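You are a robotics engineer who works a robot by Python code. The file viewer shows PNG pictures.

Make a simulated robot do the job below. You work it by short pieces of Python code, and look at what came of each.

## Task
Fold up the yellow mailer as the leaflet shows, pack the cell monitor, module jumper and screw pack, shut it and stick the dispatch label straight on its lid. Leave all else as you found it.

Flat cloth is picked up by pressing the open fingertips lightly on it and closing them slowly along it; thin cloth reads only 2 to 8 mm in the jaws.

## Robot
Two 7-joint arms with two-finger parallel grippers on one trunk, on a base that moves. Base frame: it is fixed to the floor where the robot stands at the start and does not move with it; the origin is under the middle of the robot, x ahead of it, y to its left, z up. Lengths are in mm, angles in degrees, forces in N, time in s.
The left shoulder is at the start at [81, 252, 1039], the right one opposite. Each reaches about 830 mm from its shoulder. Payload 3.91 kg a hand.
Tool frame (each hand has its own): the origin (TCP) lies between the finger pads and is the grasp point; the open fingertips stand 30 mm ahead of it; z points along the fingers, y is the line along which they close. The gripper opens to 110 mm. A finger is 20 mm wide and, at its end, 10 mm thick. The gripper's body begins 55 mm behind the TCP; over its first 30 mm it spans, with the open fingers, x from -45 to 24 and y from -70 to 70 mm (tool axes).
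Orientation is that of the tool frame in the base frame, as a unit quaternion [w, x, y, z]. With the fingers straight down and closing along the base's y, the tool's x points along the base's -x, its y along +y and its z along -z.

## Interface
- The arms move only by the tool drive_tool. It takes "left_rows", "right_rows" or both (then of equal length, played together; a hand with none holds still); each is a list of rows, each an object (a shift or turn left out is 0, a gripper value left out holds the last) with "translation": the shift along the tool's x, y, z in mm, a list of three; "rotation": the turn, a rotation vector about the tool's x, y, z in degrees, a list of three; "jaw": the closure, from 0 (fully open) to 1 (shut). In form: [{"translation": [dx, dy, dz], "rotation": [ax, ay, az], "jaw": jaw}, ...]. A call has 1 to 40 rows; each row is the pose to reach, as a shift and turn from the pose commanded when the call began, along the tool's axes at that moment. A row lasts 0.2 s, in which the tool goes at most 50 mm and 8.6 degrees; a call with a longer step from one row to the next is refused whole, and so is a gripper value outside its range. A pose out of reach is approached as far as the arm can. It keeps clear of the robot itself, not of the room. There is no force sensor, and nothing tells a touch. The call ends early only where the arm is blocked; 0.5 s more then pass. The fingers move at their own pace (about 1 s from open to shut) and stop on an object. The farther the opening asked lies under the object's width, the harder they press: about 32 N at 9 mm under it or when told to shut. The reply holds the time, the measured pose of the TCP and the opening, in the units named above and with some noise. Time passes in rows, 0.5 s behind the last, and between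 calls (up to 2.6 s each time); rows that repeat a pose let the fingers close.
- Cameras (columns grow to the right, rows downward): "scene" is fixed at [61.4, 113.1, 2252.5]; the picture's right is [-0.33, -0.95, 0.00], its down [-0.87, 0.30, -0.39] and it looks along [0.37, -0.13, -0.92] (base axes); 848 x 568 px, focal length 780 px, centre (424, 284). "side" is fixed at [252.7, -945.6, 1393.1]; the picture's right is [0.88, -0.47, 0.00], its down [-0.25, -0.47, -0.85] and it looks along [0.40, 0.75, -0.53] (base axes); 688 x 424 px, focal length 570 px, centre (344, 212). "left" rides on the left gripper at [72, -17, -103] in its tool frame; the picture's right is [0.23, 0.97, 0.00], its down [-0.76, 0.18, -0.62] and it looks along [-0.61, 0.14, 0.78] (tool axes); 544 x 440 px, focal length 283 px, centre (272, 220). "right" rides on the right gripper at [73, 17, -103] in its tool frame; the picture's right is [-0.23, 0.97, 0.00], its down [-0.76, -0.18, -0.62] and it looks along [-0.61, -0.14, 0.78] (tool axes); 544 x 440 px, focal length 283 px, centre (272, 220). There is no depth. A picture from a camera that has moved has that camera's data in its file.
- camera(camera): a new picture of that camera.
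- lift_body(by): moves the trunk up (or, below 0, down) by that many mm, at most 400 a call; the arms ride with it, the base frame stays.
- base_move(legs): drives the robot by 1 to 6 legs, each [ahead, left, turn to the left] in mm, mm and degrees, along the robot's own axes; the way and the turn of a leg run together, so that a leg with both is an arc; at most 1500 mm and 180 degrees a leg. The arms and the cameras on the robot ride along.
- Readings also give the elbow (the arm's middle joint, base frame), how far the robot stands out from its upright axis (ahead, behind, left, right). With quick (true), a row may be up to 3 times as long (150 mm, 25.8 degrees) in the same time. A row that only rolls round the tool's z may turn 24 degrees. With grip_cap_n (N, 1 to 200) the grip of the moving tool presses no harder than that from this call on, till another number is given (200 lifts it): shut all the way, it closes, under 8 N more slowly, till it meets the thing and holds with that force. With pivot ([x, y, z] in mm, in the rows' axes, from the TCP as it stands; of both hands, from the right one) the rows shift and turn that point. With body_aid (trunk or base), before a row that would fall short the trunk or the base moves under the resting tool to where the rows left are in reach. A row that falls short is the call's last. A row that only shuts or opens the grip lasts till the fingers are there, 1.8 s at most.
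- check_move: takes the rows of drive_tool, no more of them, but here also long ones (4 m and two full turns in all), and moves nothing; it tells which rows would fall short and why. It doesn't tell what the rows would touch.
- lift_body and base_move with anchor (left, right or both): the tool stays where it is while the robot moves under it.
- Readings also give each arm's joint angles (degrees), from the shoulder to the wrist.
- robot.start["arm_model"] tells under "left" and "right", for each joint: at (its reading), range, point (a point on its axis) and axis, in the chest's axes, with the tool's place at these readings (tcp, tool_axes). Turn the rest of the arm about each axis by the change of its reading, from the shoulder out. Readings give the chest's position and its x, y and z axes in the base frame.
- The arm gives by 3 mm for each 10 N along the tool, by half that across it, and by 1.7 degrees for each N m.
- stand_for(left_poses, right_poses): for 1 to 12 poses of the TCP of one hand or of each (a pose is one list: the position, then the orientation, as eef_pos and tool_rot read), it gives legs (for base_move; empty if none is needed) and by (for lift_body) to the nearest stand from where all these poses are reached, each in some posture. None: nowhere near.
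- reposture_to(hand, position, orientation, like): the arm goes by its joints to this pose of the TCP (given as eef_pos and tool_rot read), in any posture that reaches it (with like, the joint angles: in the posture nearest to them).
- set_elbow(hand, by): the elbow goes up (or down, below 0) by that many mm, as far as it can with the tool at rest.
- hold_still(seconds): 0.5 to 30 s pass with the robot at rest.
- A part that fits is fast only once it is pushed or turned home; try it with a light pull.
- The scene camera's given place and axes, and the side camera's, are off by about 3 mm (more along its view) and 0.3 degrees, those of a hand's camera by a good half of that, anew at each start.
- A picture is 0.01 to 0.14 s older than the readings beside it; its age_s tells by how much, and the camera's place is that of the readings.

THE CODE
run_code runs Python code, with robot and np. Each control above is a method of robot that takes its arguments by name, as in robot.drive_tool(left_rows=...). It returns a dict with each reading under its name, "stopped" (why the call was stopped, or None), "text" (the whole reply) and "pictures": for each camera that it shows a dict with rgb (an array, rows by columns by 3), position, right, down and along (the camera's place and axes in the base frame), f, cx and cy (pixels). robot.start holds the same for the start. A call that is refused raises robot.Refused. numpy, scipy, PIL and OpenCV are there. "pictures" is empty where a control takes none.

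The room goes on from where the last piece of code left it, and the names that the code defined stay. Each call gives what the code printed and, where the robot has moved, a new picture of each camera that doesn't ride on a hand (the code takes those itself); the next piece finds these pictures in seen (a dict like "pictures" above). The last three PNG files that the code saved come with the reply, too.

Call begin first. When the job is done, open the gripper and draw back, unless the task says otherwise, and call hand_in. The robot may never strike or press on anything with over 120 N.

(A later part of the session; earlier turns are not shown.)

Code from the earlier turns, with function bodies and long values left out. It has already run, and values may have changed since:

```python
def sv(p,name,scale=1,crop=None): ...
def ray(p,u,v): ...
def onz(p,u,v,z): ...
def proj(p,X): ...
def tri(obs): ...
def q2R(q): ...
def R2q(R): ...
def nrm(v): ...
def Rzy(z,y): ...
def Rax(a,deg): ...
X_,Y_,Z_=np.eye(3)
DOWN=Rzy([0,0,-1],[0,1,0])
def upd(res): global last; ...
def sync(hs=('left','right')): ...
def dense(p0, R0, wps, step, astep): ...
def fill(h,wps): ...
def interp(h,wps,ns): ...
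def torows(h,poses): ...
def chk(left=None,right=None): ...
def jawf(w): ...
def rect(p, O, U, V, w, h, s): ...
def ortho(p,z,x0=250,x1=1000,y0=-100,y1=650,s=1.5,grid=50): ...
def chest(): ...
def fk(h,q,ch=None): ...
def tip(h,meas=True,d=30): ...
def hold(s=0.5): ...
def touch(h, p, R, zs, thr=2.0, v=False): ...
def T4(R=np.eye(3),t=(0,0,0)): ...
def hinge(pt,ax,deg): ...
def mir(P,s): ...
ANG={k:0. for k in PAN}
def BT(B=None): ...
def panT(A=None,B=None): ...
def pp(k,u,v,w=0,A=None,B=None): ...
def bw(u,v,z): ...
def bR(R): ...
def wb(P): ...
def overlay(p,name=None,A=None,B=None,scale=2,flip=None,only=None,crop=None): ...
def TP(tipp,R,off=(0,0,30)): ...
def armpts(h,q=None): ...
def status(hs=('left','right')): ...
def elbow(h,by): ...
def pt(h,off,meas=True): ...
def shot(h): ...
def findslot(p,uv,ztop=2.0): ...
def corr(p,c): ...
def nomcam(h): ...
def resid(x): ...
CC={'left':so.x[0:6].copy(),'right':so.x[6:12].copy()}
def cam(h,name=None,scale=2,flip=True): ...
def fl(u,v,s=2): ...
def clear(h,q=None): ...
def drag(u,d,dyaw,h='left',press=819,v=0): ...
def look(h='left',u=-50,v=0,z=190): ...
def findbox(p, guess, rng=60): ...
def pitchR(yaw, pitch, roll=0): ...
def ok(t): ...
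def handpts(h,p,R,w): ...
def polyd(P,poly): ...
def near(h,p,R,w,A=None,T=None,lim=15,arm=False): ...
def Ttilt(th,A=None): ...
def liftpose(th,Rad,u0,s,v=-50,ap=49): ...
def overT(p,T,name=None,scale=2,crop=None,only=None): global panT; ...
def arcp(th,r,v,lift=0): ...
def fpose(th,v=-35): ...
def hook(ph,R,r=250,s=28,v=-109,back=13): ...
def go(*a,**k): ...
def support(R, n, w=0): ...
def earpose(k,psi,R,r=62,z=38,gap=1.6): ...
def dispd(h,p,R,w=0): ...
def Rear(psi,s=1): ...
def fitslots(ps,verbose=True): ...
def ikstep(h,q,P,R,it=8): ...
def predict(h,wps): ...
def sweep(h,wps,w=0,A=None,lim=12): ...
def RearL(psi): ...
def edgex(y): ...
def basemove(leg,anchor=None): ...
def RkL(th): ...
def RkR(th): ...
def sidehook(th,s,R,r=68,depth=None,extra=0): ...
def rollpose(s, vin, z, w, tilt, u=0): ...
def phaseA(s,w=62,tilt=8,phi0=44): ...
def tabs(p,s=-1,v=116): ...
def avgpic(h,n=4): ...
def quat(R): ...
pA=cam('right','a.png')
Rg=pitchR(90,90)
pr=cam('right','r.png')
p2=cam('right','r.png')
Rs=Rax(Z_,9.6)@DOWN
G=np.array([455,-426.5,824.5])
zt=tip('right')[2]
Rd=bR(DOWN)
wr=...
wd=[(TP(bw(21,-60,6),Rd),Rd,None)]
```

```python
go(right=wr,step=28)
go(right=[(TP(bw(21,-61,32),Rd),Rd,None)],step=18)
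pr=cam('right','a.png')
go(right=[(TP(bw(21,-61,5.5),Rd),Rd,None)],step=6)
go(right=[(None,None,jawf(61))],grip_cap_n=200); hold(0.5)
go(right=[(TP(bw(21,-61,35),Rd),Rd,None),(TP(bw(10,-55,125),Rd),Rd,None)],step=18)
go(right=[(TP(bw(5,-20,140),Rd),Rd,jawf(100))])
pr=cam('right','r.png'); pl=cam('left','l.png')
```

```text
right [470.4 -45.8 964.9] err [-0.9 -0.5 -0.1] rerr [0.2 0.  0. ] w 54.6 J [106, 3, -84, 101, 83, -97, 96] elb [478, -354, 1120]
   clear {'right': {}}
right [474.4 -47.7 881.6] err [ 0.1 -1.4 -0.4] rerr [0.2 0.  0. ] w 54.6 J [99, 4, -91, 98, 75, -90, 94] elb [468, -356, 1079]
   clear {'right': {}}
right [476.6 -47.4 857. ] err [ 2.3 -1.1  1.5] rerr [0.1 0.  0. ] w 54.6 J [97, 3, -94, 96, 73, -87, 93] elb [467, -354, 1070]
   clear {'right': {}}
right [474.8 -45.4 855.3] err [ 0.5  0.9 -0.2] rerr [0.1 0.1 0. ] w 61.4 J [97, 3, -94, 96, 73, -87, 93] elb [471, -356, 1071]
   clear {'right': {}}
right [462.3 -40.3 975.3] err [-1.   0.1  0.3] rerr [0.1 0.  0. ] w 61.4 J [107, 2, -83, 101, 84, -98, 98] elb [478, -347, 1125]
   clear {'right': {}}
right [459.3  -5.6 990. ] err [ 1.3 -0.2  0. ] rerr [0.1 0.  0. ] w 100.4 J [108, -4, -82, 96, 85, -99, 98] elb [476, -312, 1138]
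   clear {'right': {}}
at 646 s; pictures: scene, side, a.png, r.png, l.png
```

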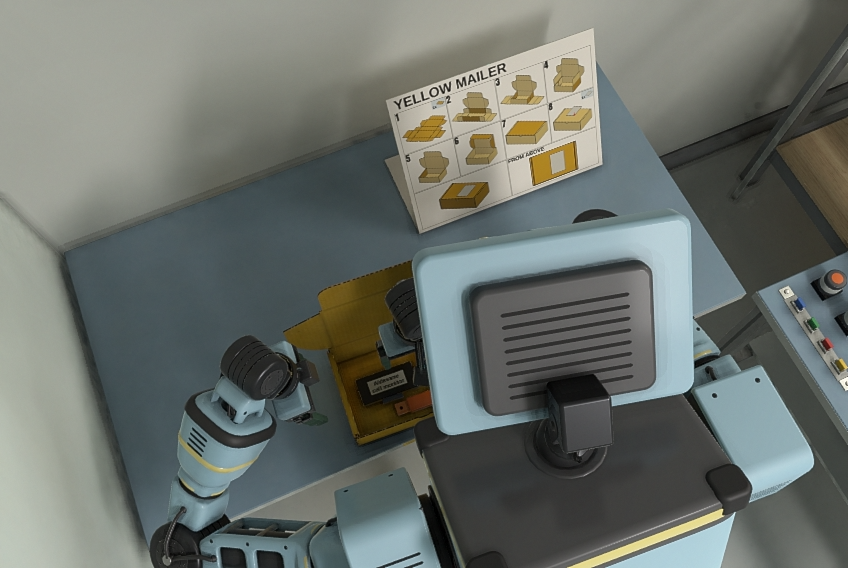

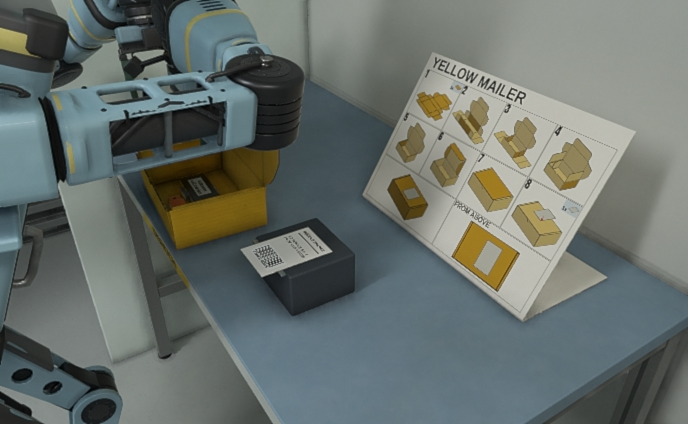

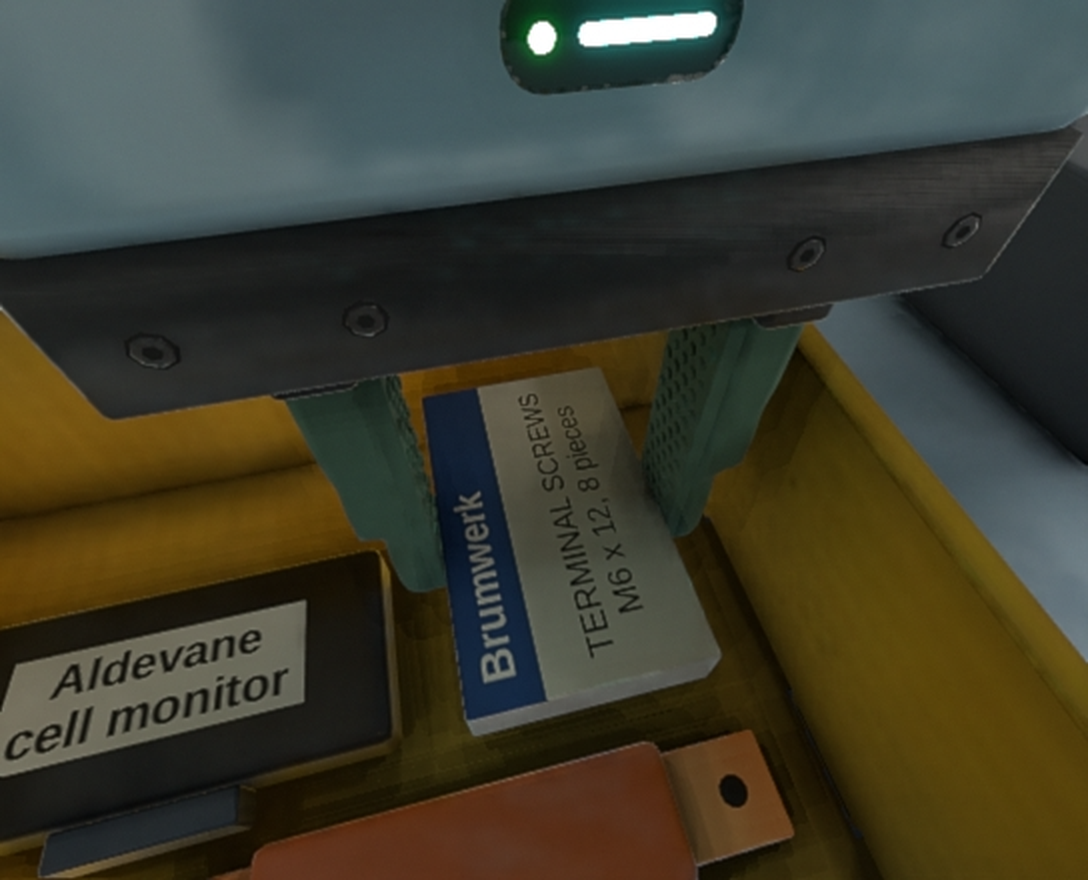

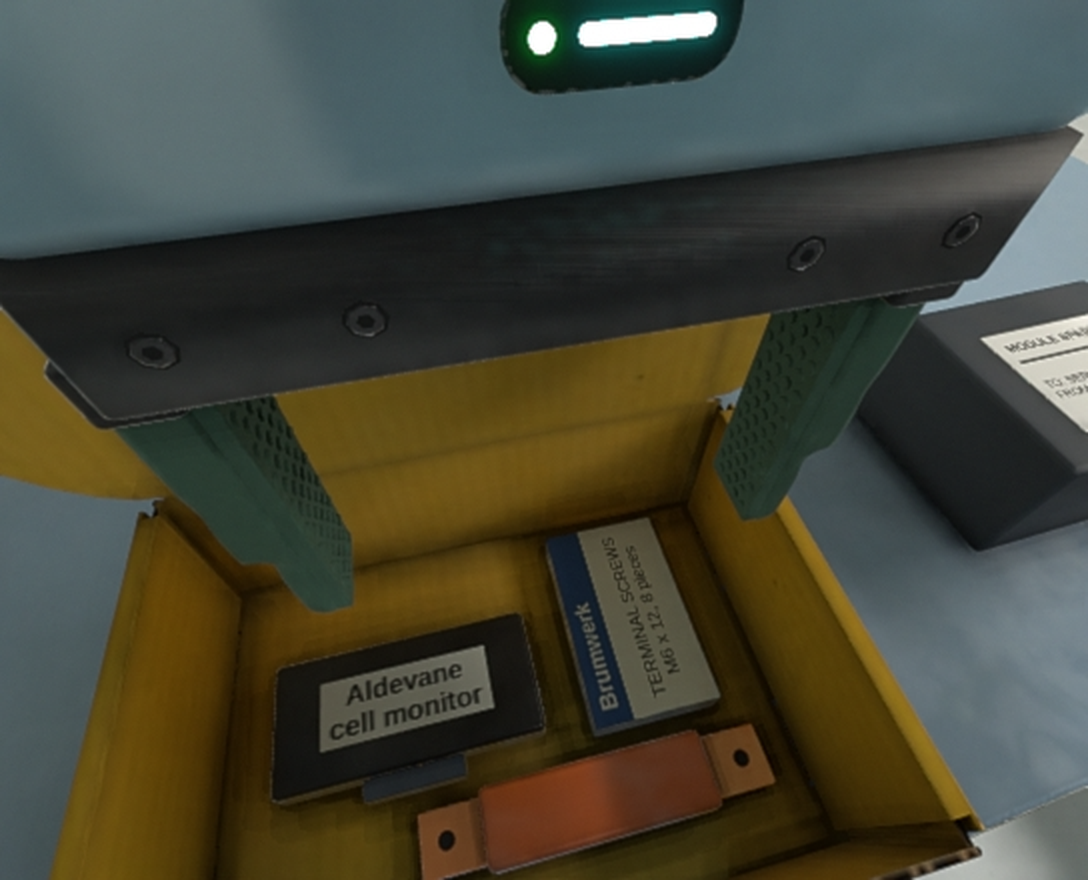

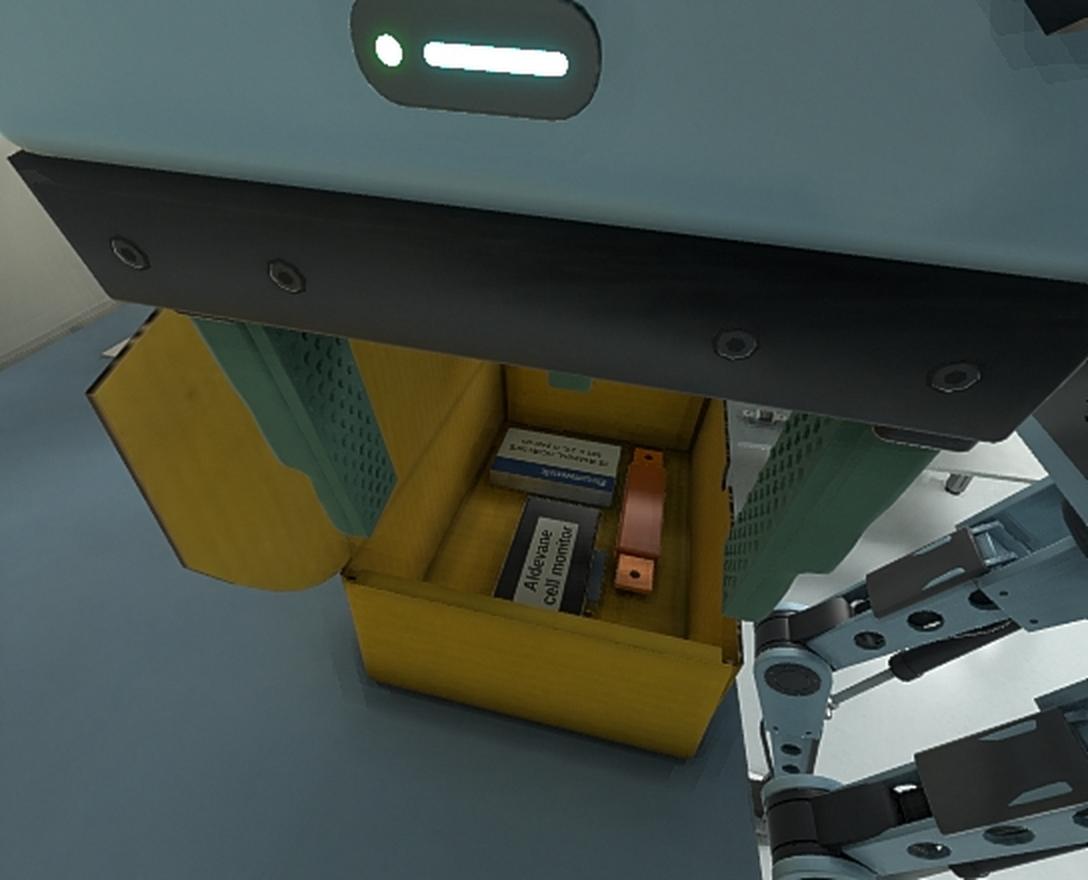

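```python
basemove([-140,0,0])
pr=cam('right'); pl=cam('left'); psd=cam('side'); psc=cam('scene')
A={'back':85.5,'lid':1.5,'front':87}
overlay(pl,'l.png',A=A); overlay(psd,'s.png',A=A,scale=4,crop=(110,10,310,260)); overlay(pr,'r.png',A=A)
print(CC.keys())
```

```text
None [-47.8, -114.0, -0.3] [449.0, 280.0, 610.0, 311.0]
left [ 303.7  188.4 1020.3] err [0. 0. 0.] rerr [0. 0. 0.] w 89.7 J [54, 57, -8, 133, 94, -115, -32] elb [130, 417, 1021]
right [320.1  -6.  989.1] err [0. 0. 0.] rerr [0. 0. 0.] w 100.4 J [108, -4, -82, 96, 85, -98, 98] elb [339, -311, 1138]
   clear {'left': {'lwall': 59}, 'right': {}}
dict_keys(['left', 'right'])
at 648 s; pictures: scene, side, l.png, s.png, r.png
```

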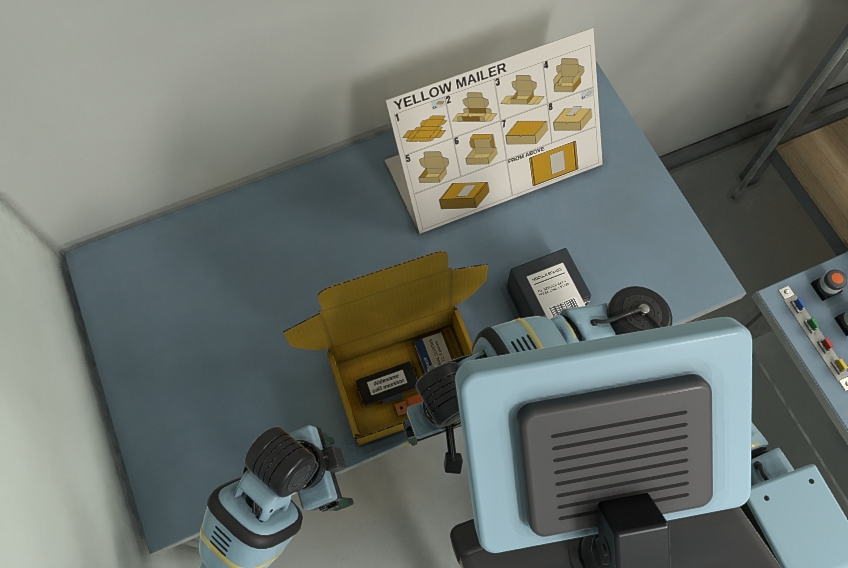

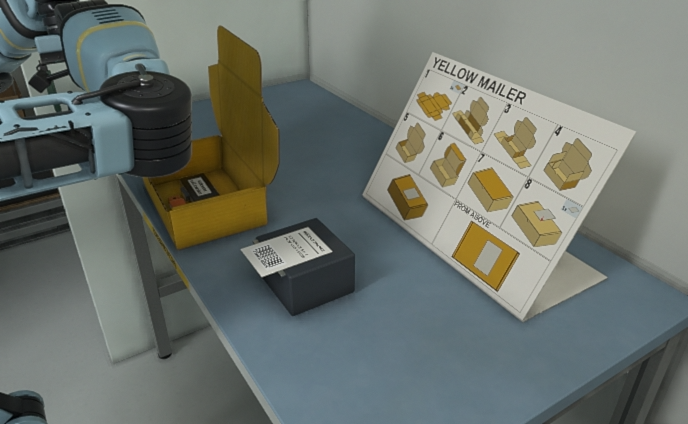

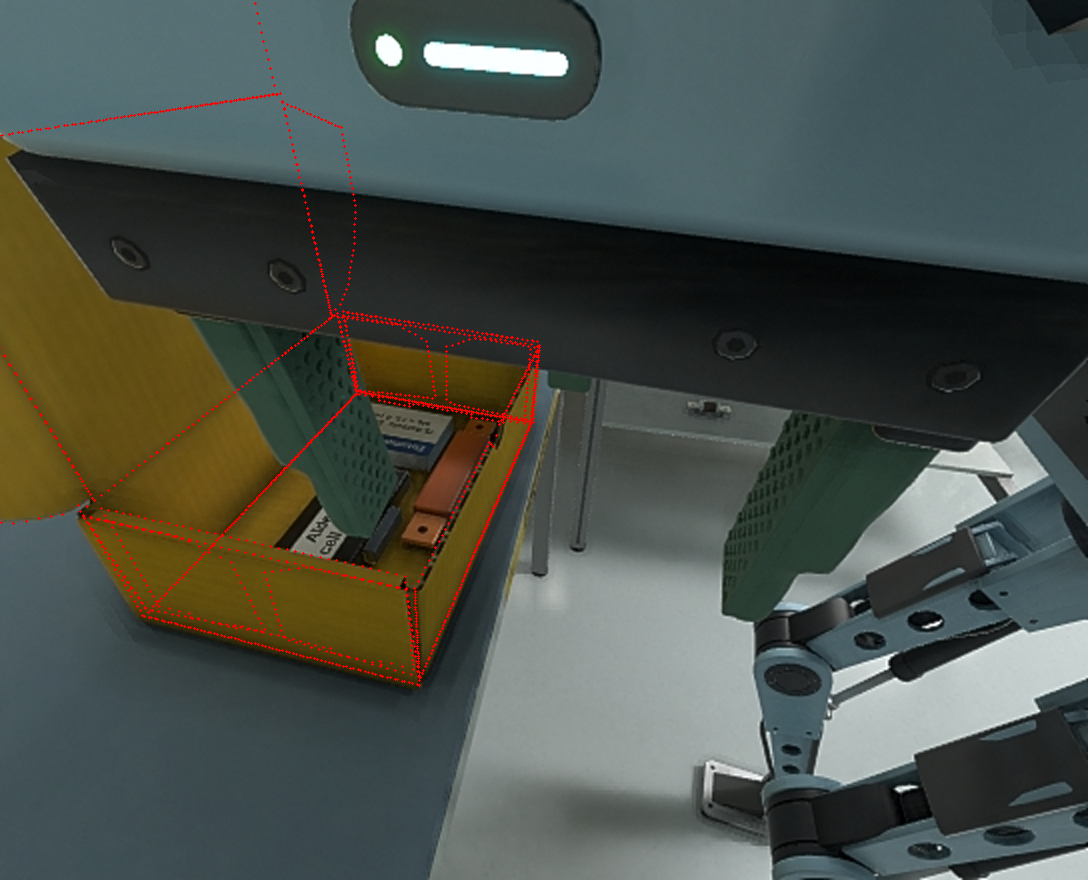

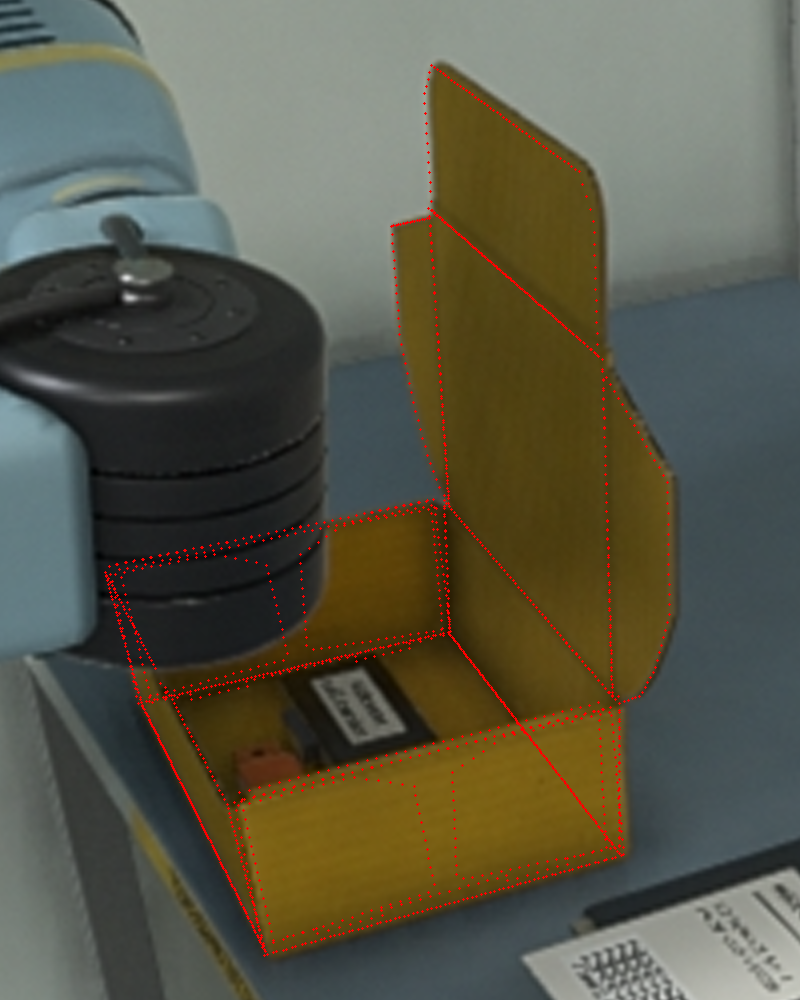

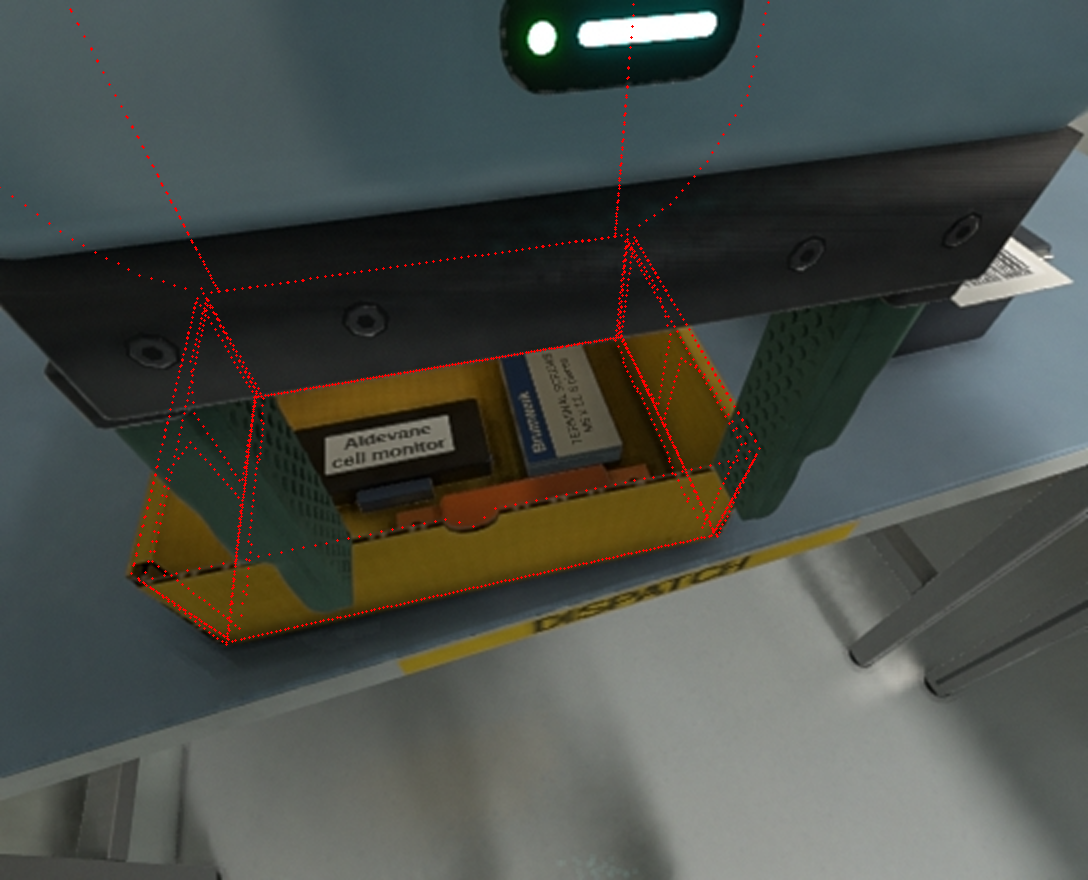

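```python
ANG.update(back=85.5,lid=1.0,front=87)
def gripon(k,X,Y,zdir,xdir,A=None,back=0,off=0):
    T=panT(A)[k]; z=np.array(zdir,float); x=np.array(xdir,float); y=np.cross(z,x)
    R=T[:3,:3]@np.c_[x,y,z]; p=(T@np.array([X,Y,-0.8+off,1.]))[:3]
    return TP(p-R[:,2]*back,R),R
def tuckgrip(th,back=0,psi=45,d=38,Y=-66,A={}):
    t=np.radians(psi)
    return gripon('tuck',313.63+d,Y,(-np.sin(t),np.cos(t),0),(-np.cos(t),-np.sin(t),0),{**A,'tuck':th},back)
def winggrip(s,th,lid=None,back=0,psi=50,a=116,d=46,A={}):
    t=np.radians(psi); k='wL' if s>0 else 'wR'; A={**A,k:th}
    if lid is not None: A['lid']=lid
    return gripon(k,158.0+a,s*(114.14+d),(-np.sin(t),-s*np.cos(t),0),(-np.cos(t),s*np.sin(t),0),A,back)
R45=tuckgrip(0)[1]
wr=[(TP(bw(-110,-200,230),Rg),Rg,jawf(30)),(*tuckgrip(0,120),jawf(30)),(*tuckgrip(0,0),jawf(30))]
wt=[(*tuckgrip(th),1.0) for th in range(10,91,10)]
print(sweep('right',wr,30),predict('right',wr),predict('right',wr+wt)); print(chk(right=wr+wt))
for th in (0,45,90): print(th,near('right',*tuckgrip(th),2,A={'tuck':th},lim=30))
for s,h in((1,'left'),(-1,'right')):
    W=[(*winggrip(s,0,back=60),jawf(30))]+[(*winggrip(s,th),1.0) for th in (0,30,60,93)]+[(*winggrip(s,93,lid=l),1.0) for l in (20,40,56)]
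    for n in (2,5,8): print(h,n,predict(h,W[:n]))
    print(chk(**{h:W}))
    for th,l in((0,1),(45,1),(93,1),(93,30),(93,56)): print(th,l,near(h,*winggrip(s,th,lid=l),2,A={'tuck':58,'wL':th,'wR':th,'lid':l},lim=25))
```

```text
{} ({}, [106, 8, -56, 61, 98, -82, -39], array([ 341., -389., 1135.])) ({}, [77, 27, -66, 115, 1, -37, -31], array([ 264., -492.,  989.]))
every row is in reach
0 {'fing-tuck': 0}
45 {'fing-tuck': 0}
90 {'fing-tuck': 0}
left 2 ({'lwall': 59}, [87, 35, -26, 64, 88, -110, -66], array([ 272.,  320., 1061.]))
left 5 ({'lwall': 59}, [74, 37, -33, 123, 39, -110, 49], array([ 238.,  325., 1005.]))
left 8 ({'lwall': 59, 'table': 49}, [23, 49, -45, 135, -57, -62, 88], array([ 30., 376., 930.]))
left hand would fall short: row 7 (row 7: joint 4 at its end (1 is at the shoulder); short by 26.0 mm and 11.0 degrees; another posture of the arm reaches the last pose; with body_aid the robot looks for a place from which the rows are in reach)
0 1 {'fing-wL': 0}
45 1 {'fing-wL': 0}
93 1 {'fing-wL': 0, 'body-tuck': 16}
93 30 {'fing-wL': 0, 'body-tuck': 16}
93 56 {'fing-sideL': 24, 'fing-spL': 24, 'fing-inL': 25, 'fing-wL': 0, 'body-tuck': 16}
right 2 ({}, [101, 22, -63, 71, 102, -80, -45], array([ 322., -467., 1106.]))
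right 5 ({}, [108, 10, -79, 101, 49, -100, 85], array([ 341., -393., 1138.]))
right 8 ({'table': 63}, [96, 2, -121, 112, -19, -115, 115], array([ 322., -350., 1049.]))
every row is in reach
0 1 {'fing-wR': 0}
45 1 {'fing-wR': 0}
93 1 {'fing-wR': 0, 'body-tuck': 16}
93 30 {'fing-wR': 0, 'body-tuck': 16}
93 56 {'fing-sideR': 24, 'fing-spR': 24, 'fing-inR': 25, 'fing-wR': 0, 'body-tuck': 16}
at 648 s; pictures: scene, side
```

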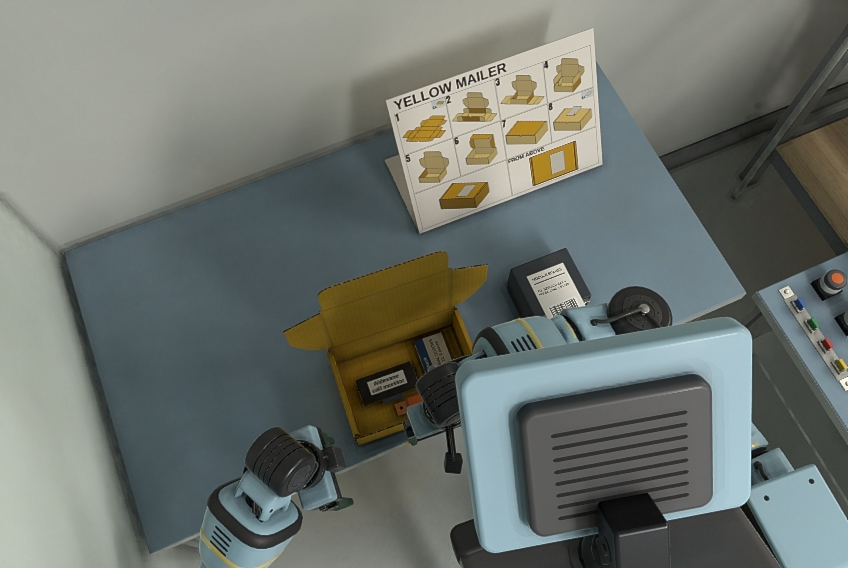

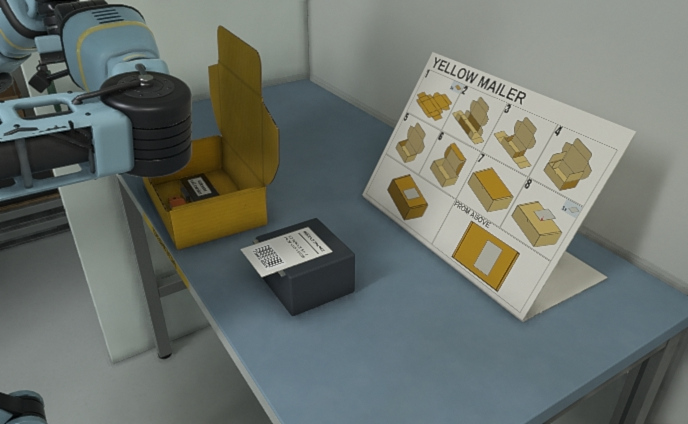

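```python
Rk=pitchR(0,72)
wl=[(TP(bw(-90,150,160),pitchR(-45,75)),pitchR(-45,75),jawf(40)),(TP(bw(-55,121.5,110),Rk),Rk,jawf(40)),(TP(bw(-35,121.5,45),Rk),Rk,jawf(40))]
print(sweep('left',wl,40),predict('left',wl),chk(left=wl))
print(near('left',*wl[-1][:2],10,A={'tuck':92},lim=50))
go(right=wr[:2])
go(left=wl[:2]); go(left=wl[2:],step=15)
pr=cam('right'); overlay(pr,'r.png'); pl=cam('left'); overlay(pl,'l.png')
```

```text
{} ({'lwall': 59}, [54, 42, -34, 125, 43, -105, 49], array([162., 350., 954.])) every row is in reach
{'fing-base': 40, 'fing-front': 28, 'fing-feL': 4, 'fing-beL': 34, 'fing-sideL': 2, 'fing-spL': 2, 'fing-inL': 2, 'body-front': 41, 'body-feL': 43, 'body-sideL': 40, 'body-spL': 40, 'body-inL': 40}
right [ 559.4 -157.8 1196.6] err [-0.9 -1.1 -0.7] rerr [-0.1  0.1  0.2] w 30.2 J [117, 17, -59, 58, 110, -89, -42] elb [332, -437, 1195]
   clear {'right': {}}
left [387.9 135.8 957.9] err [ 0.2  0.2 -0.6] rerr [ 0.  -0.1  0.1] w 40.2 J [71, 52, -46, 131, 59, -104, 62] elb [187, 390, 1034]
   clear {'left': {}}
left [408.2 135.8 893.6] err [0.5 0.1 0.1] rerr [ 0.1 -0.1 -0.2] w 40.2 J [65, 51, -50, 125, 50, -95, 58] elb [176, 380, 1007]
   clear {'left': {}}
at 657 s; pictures: scene, side, r.png, l.png
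```

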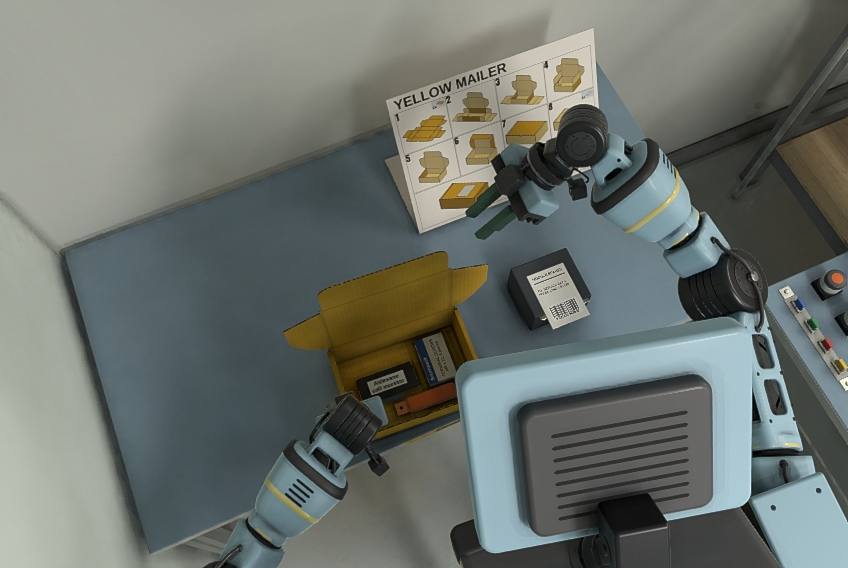

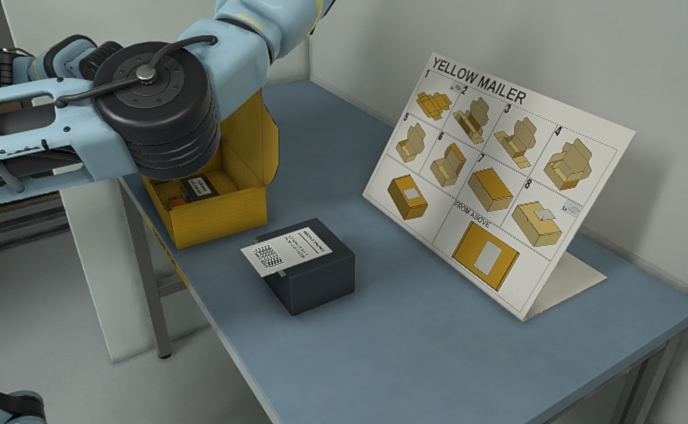

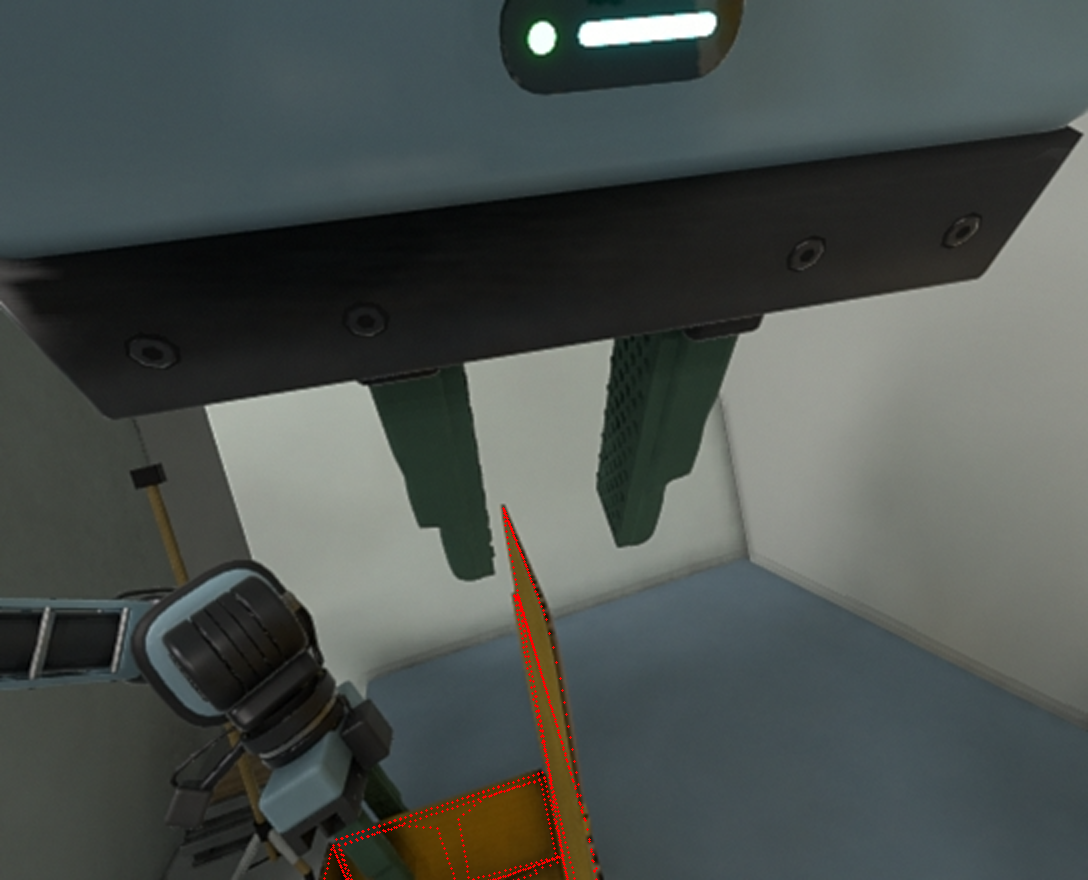

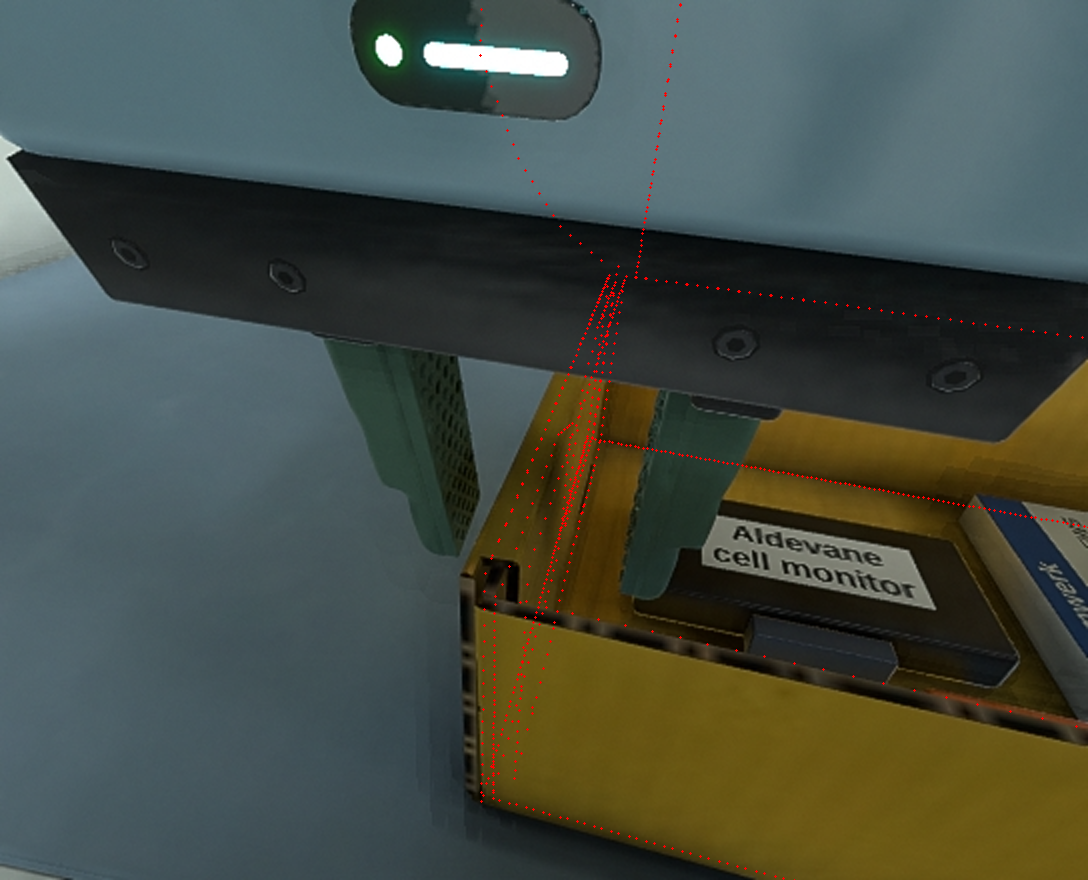

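```python
go(left=[(TP(bw(-35,122.5,45),Rk),Rk,jawf(40))]); go(left=[(None,None,1.0)],grip_cap_n=12)
go(right=[(*tuckgrip(0,0),jawf(30))],step=20); hold(0.5)
pr=cam('right'); overlay(pr,'a.png')
go(right=[(None,None,1.0)],grip_cap_n=20); hold(0.5)
go(right=[(*tuckgrip(th),1.0) for th in range(5,46,5)],astep=5)
status()
pr=cam('right'); overlay(pr,'r.png',A={'tuck':45}); psd=cam('side'); overlay(psd,'s.png',A={'tuck':45},scale=4,crop=(110,10,310,260))
```

```text
left [407.4 136.2 891.3] err [-0.3 -0.5 -2.2] rerr [ 0.1 -0.2 -0.3] w 40.2 J [65, 51, -50, 125, 50, -95, 58] elb [172, 384, 1008]
   clear {'left': {}}
left [407.1 135.7 893.1] err [-0.6 -1.  -0.4] rerr [-0.  -0.1 -0.2] w 9.3 J [65, 51, -50, 125, 50, -95, 58] elb [172, 385, 1011]
   clear {'left': {}}
right [ 554.   -71.5 1112. ] err [-0.5  0.4 -0.6] rerr [-0.3 -0.2 -0.2] w 30.2 J [108, 10, -62, 60, 104, -78, -40] elb [342, -397, 1149]
   clear {'right': {}}
right [ 554.   -71.9 1112.1] err [-0.5  0.  -0.5] rerr [-0.2 -0.   0.1] w 2.2 J [108, 10, -62, 60, 104, -79, -40] elb [340, -396, 1150]
   clear {'right': {}}
right [ 511.8  -73.7 1099. ] err [ 0.3 -1.5  0.6] rerr [-0.2  0.3 -0. ] w 2.4 J [103, 26, -71, 103, 65, -51, -29] elb [318, -485, 1118]
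   clear {'right': {}}
left [406.2 135.1 893. ] err [-1.5 -1.6 -0.5] rerr [ 0.  -0.1  0.1] w 9.3 J [65, 51, -50, 125, 50, -95, 58] elb [175, 384, 1011]
right [ 511.8  -73.7 1099. ] err [ 0.3 -1.5  0.6] rerr [-0.2  0.3 -0. ] w 2.4 J [103, 26, -71, 103, 65, -51, -29] elb [318, -485, 1118]
   clear {'left': {}, 'right': {}}
at 667 s; pictures: scene, side, a.png, r.png, s.png
```

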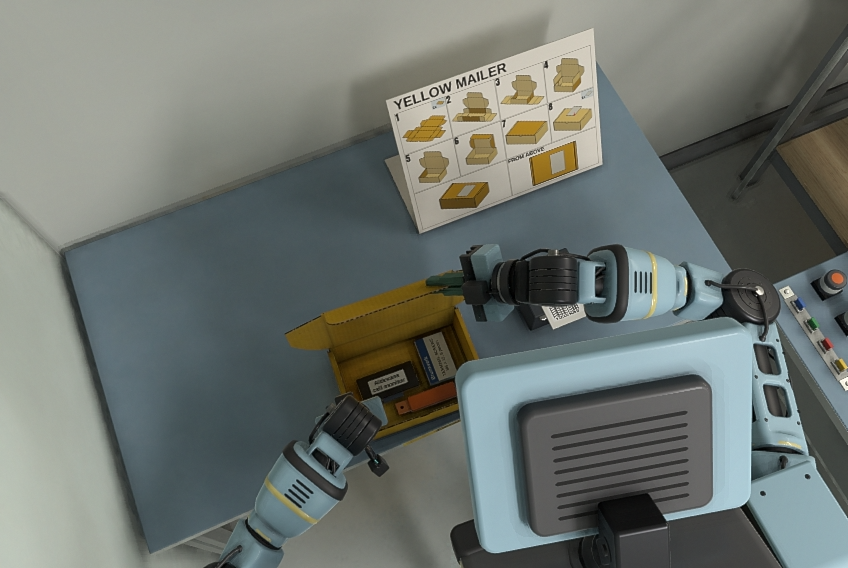

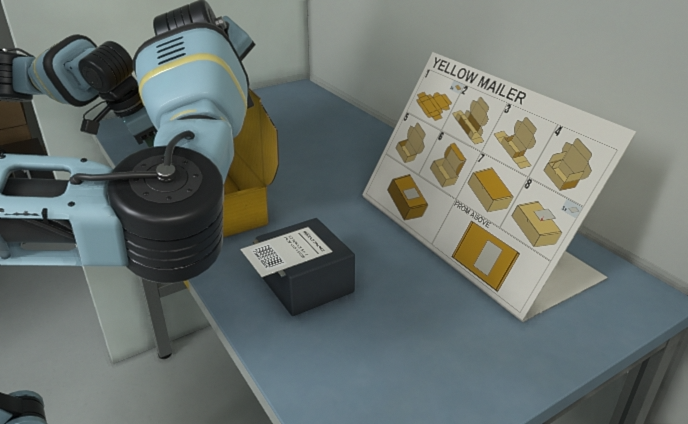

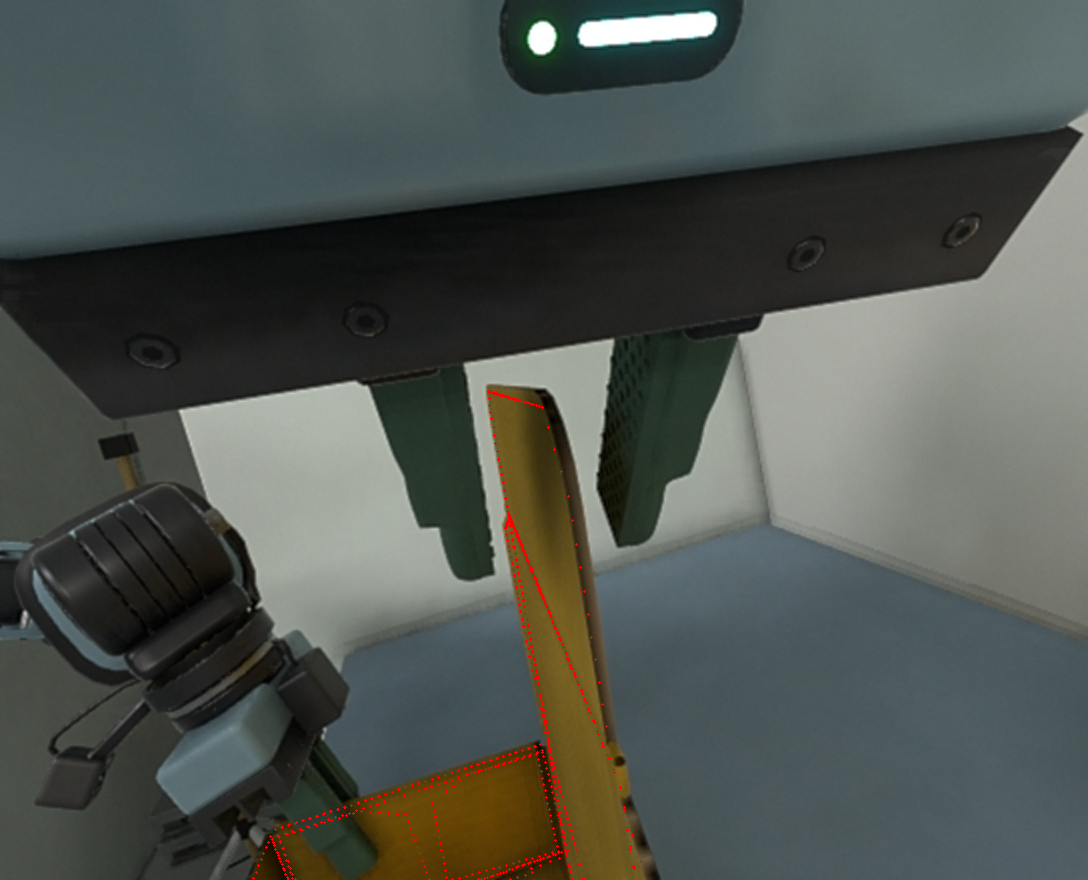

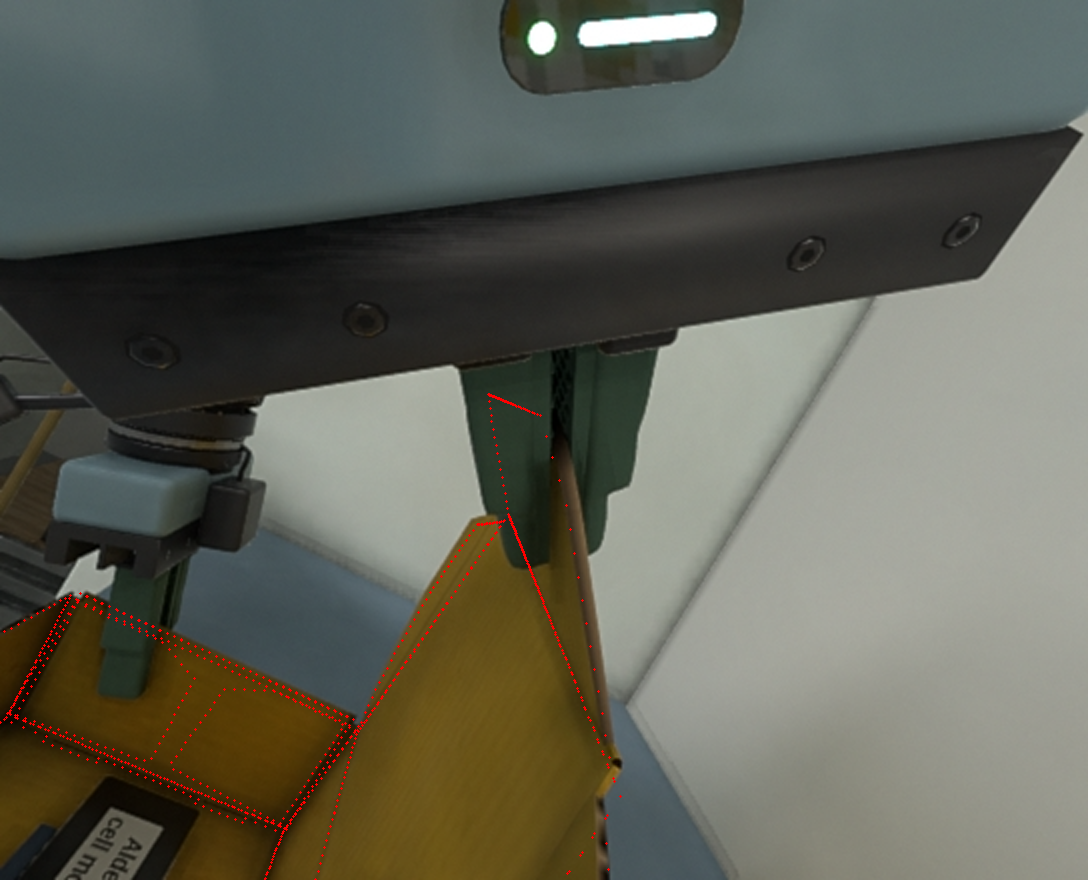

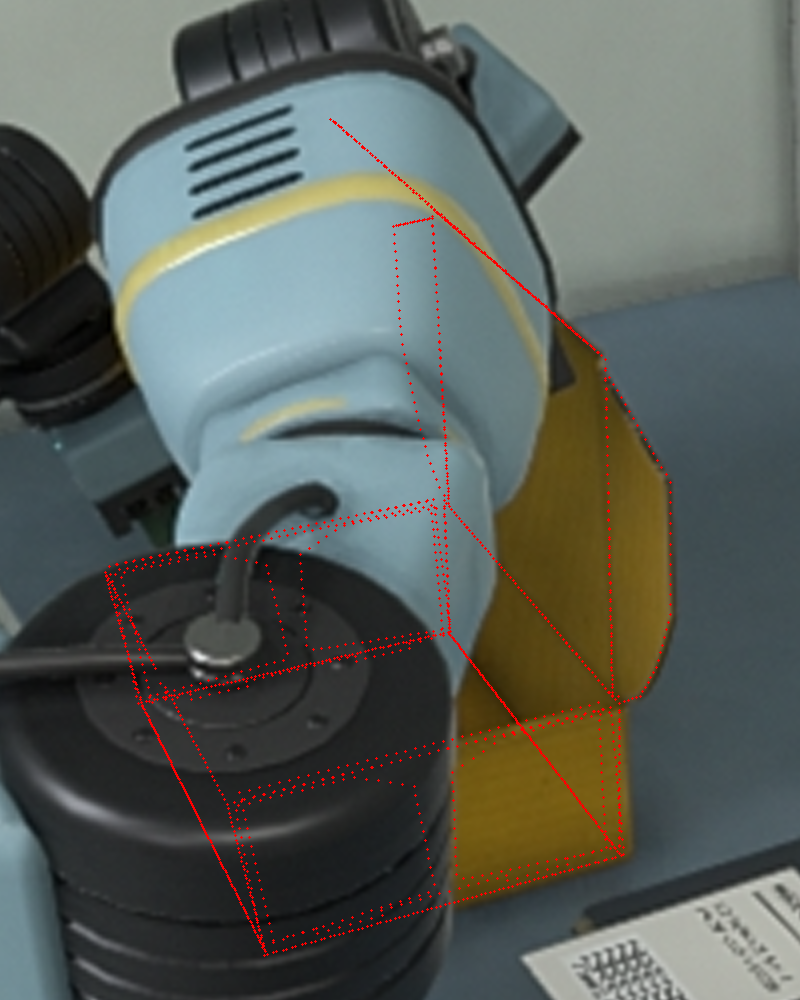

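```python
go(right=[(*tuckgrip(th),1.0) for th in range(50,91,5)],astep=5)
pr=cam('right'); overlay(pr,'a.png',A={'tuck':90})
go(right=[(*tuckgrip(th),1.0) for th in range(85,59,-5)],astep=5)
go(right=[(None,None,jawf(30))],grip_cap_n=200); hold(0.5)
go(right=[(*tuckgrip(60,80),None)],step=20); hold(1)
pr=cam('right'); overlay(pr,'r.png',A={'tuck':57}); pl=cam('left'); overlay(pl,'l.png',A={'tuck':57})
```

```text
right [ 489.   -73.2 1060.7] err [-2.1 -0.8  2.8] rerr [ 0.2 -0.6 -0.3] w 2.4 J [80, 28, -69, 115, -2, -37, -26] elb [270, -496, 1001]
   clear {'right': {}}
right [ 500.   -73.5 1087.1] err [-1.2 -1.2  0.2] rerr [-0.1 -0.1  0. ] w 2.4 J [99, 28, -73, 111, 42, -46, -24] elb [307, -497, 1094]
   clear {'right': {}}
right [ 501.6  -72.3 1086.6] err [ 0.4  0.  -0.3] rerr [-0.1 -0.1  0. ] w 30.5 J [99, 28, -73, 111, 42, -46, -24] elb [306, -497, 1095]
   clear {'right': {}}
right [ 453.9 -129.5 1118.3] err [-0.5 -0.3  0.2] rerr [-0.1 -0.1  0. ] w 30.5 J [100, 39, -69, 125, 48, -50, -22] elb [281, -553, 1110]
   clear {'right': {}}
at 674 s; pictures: scene, side, a.png, r.png, l.png
```

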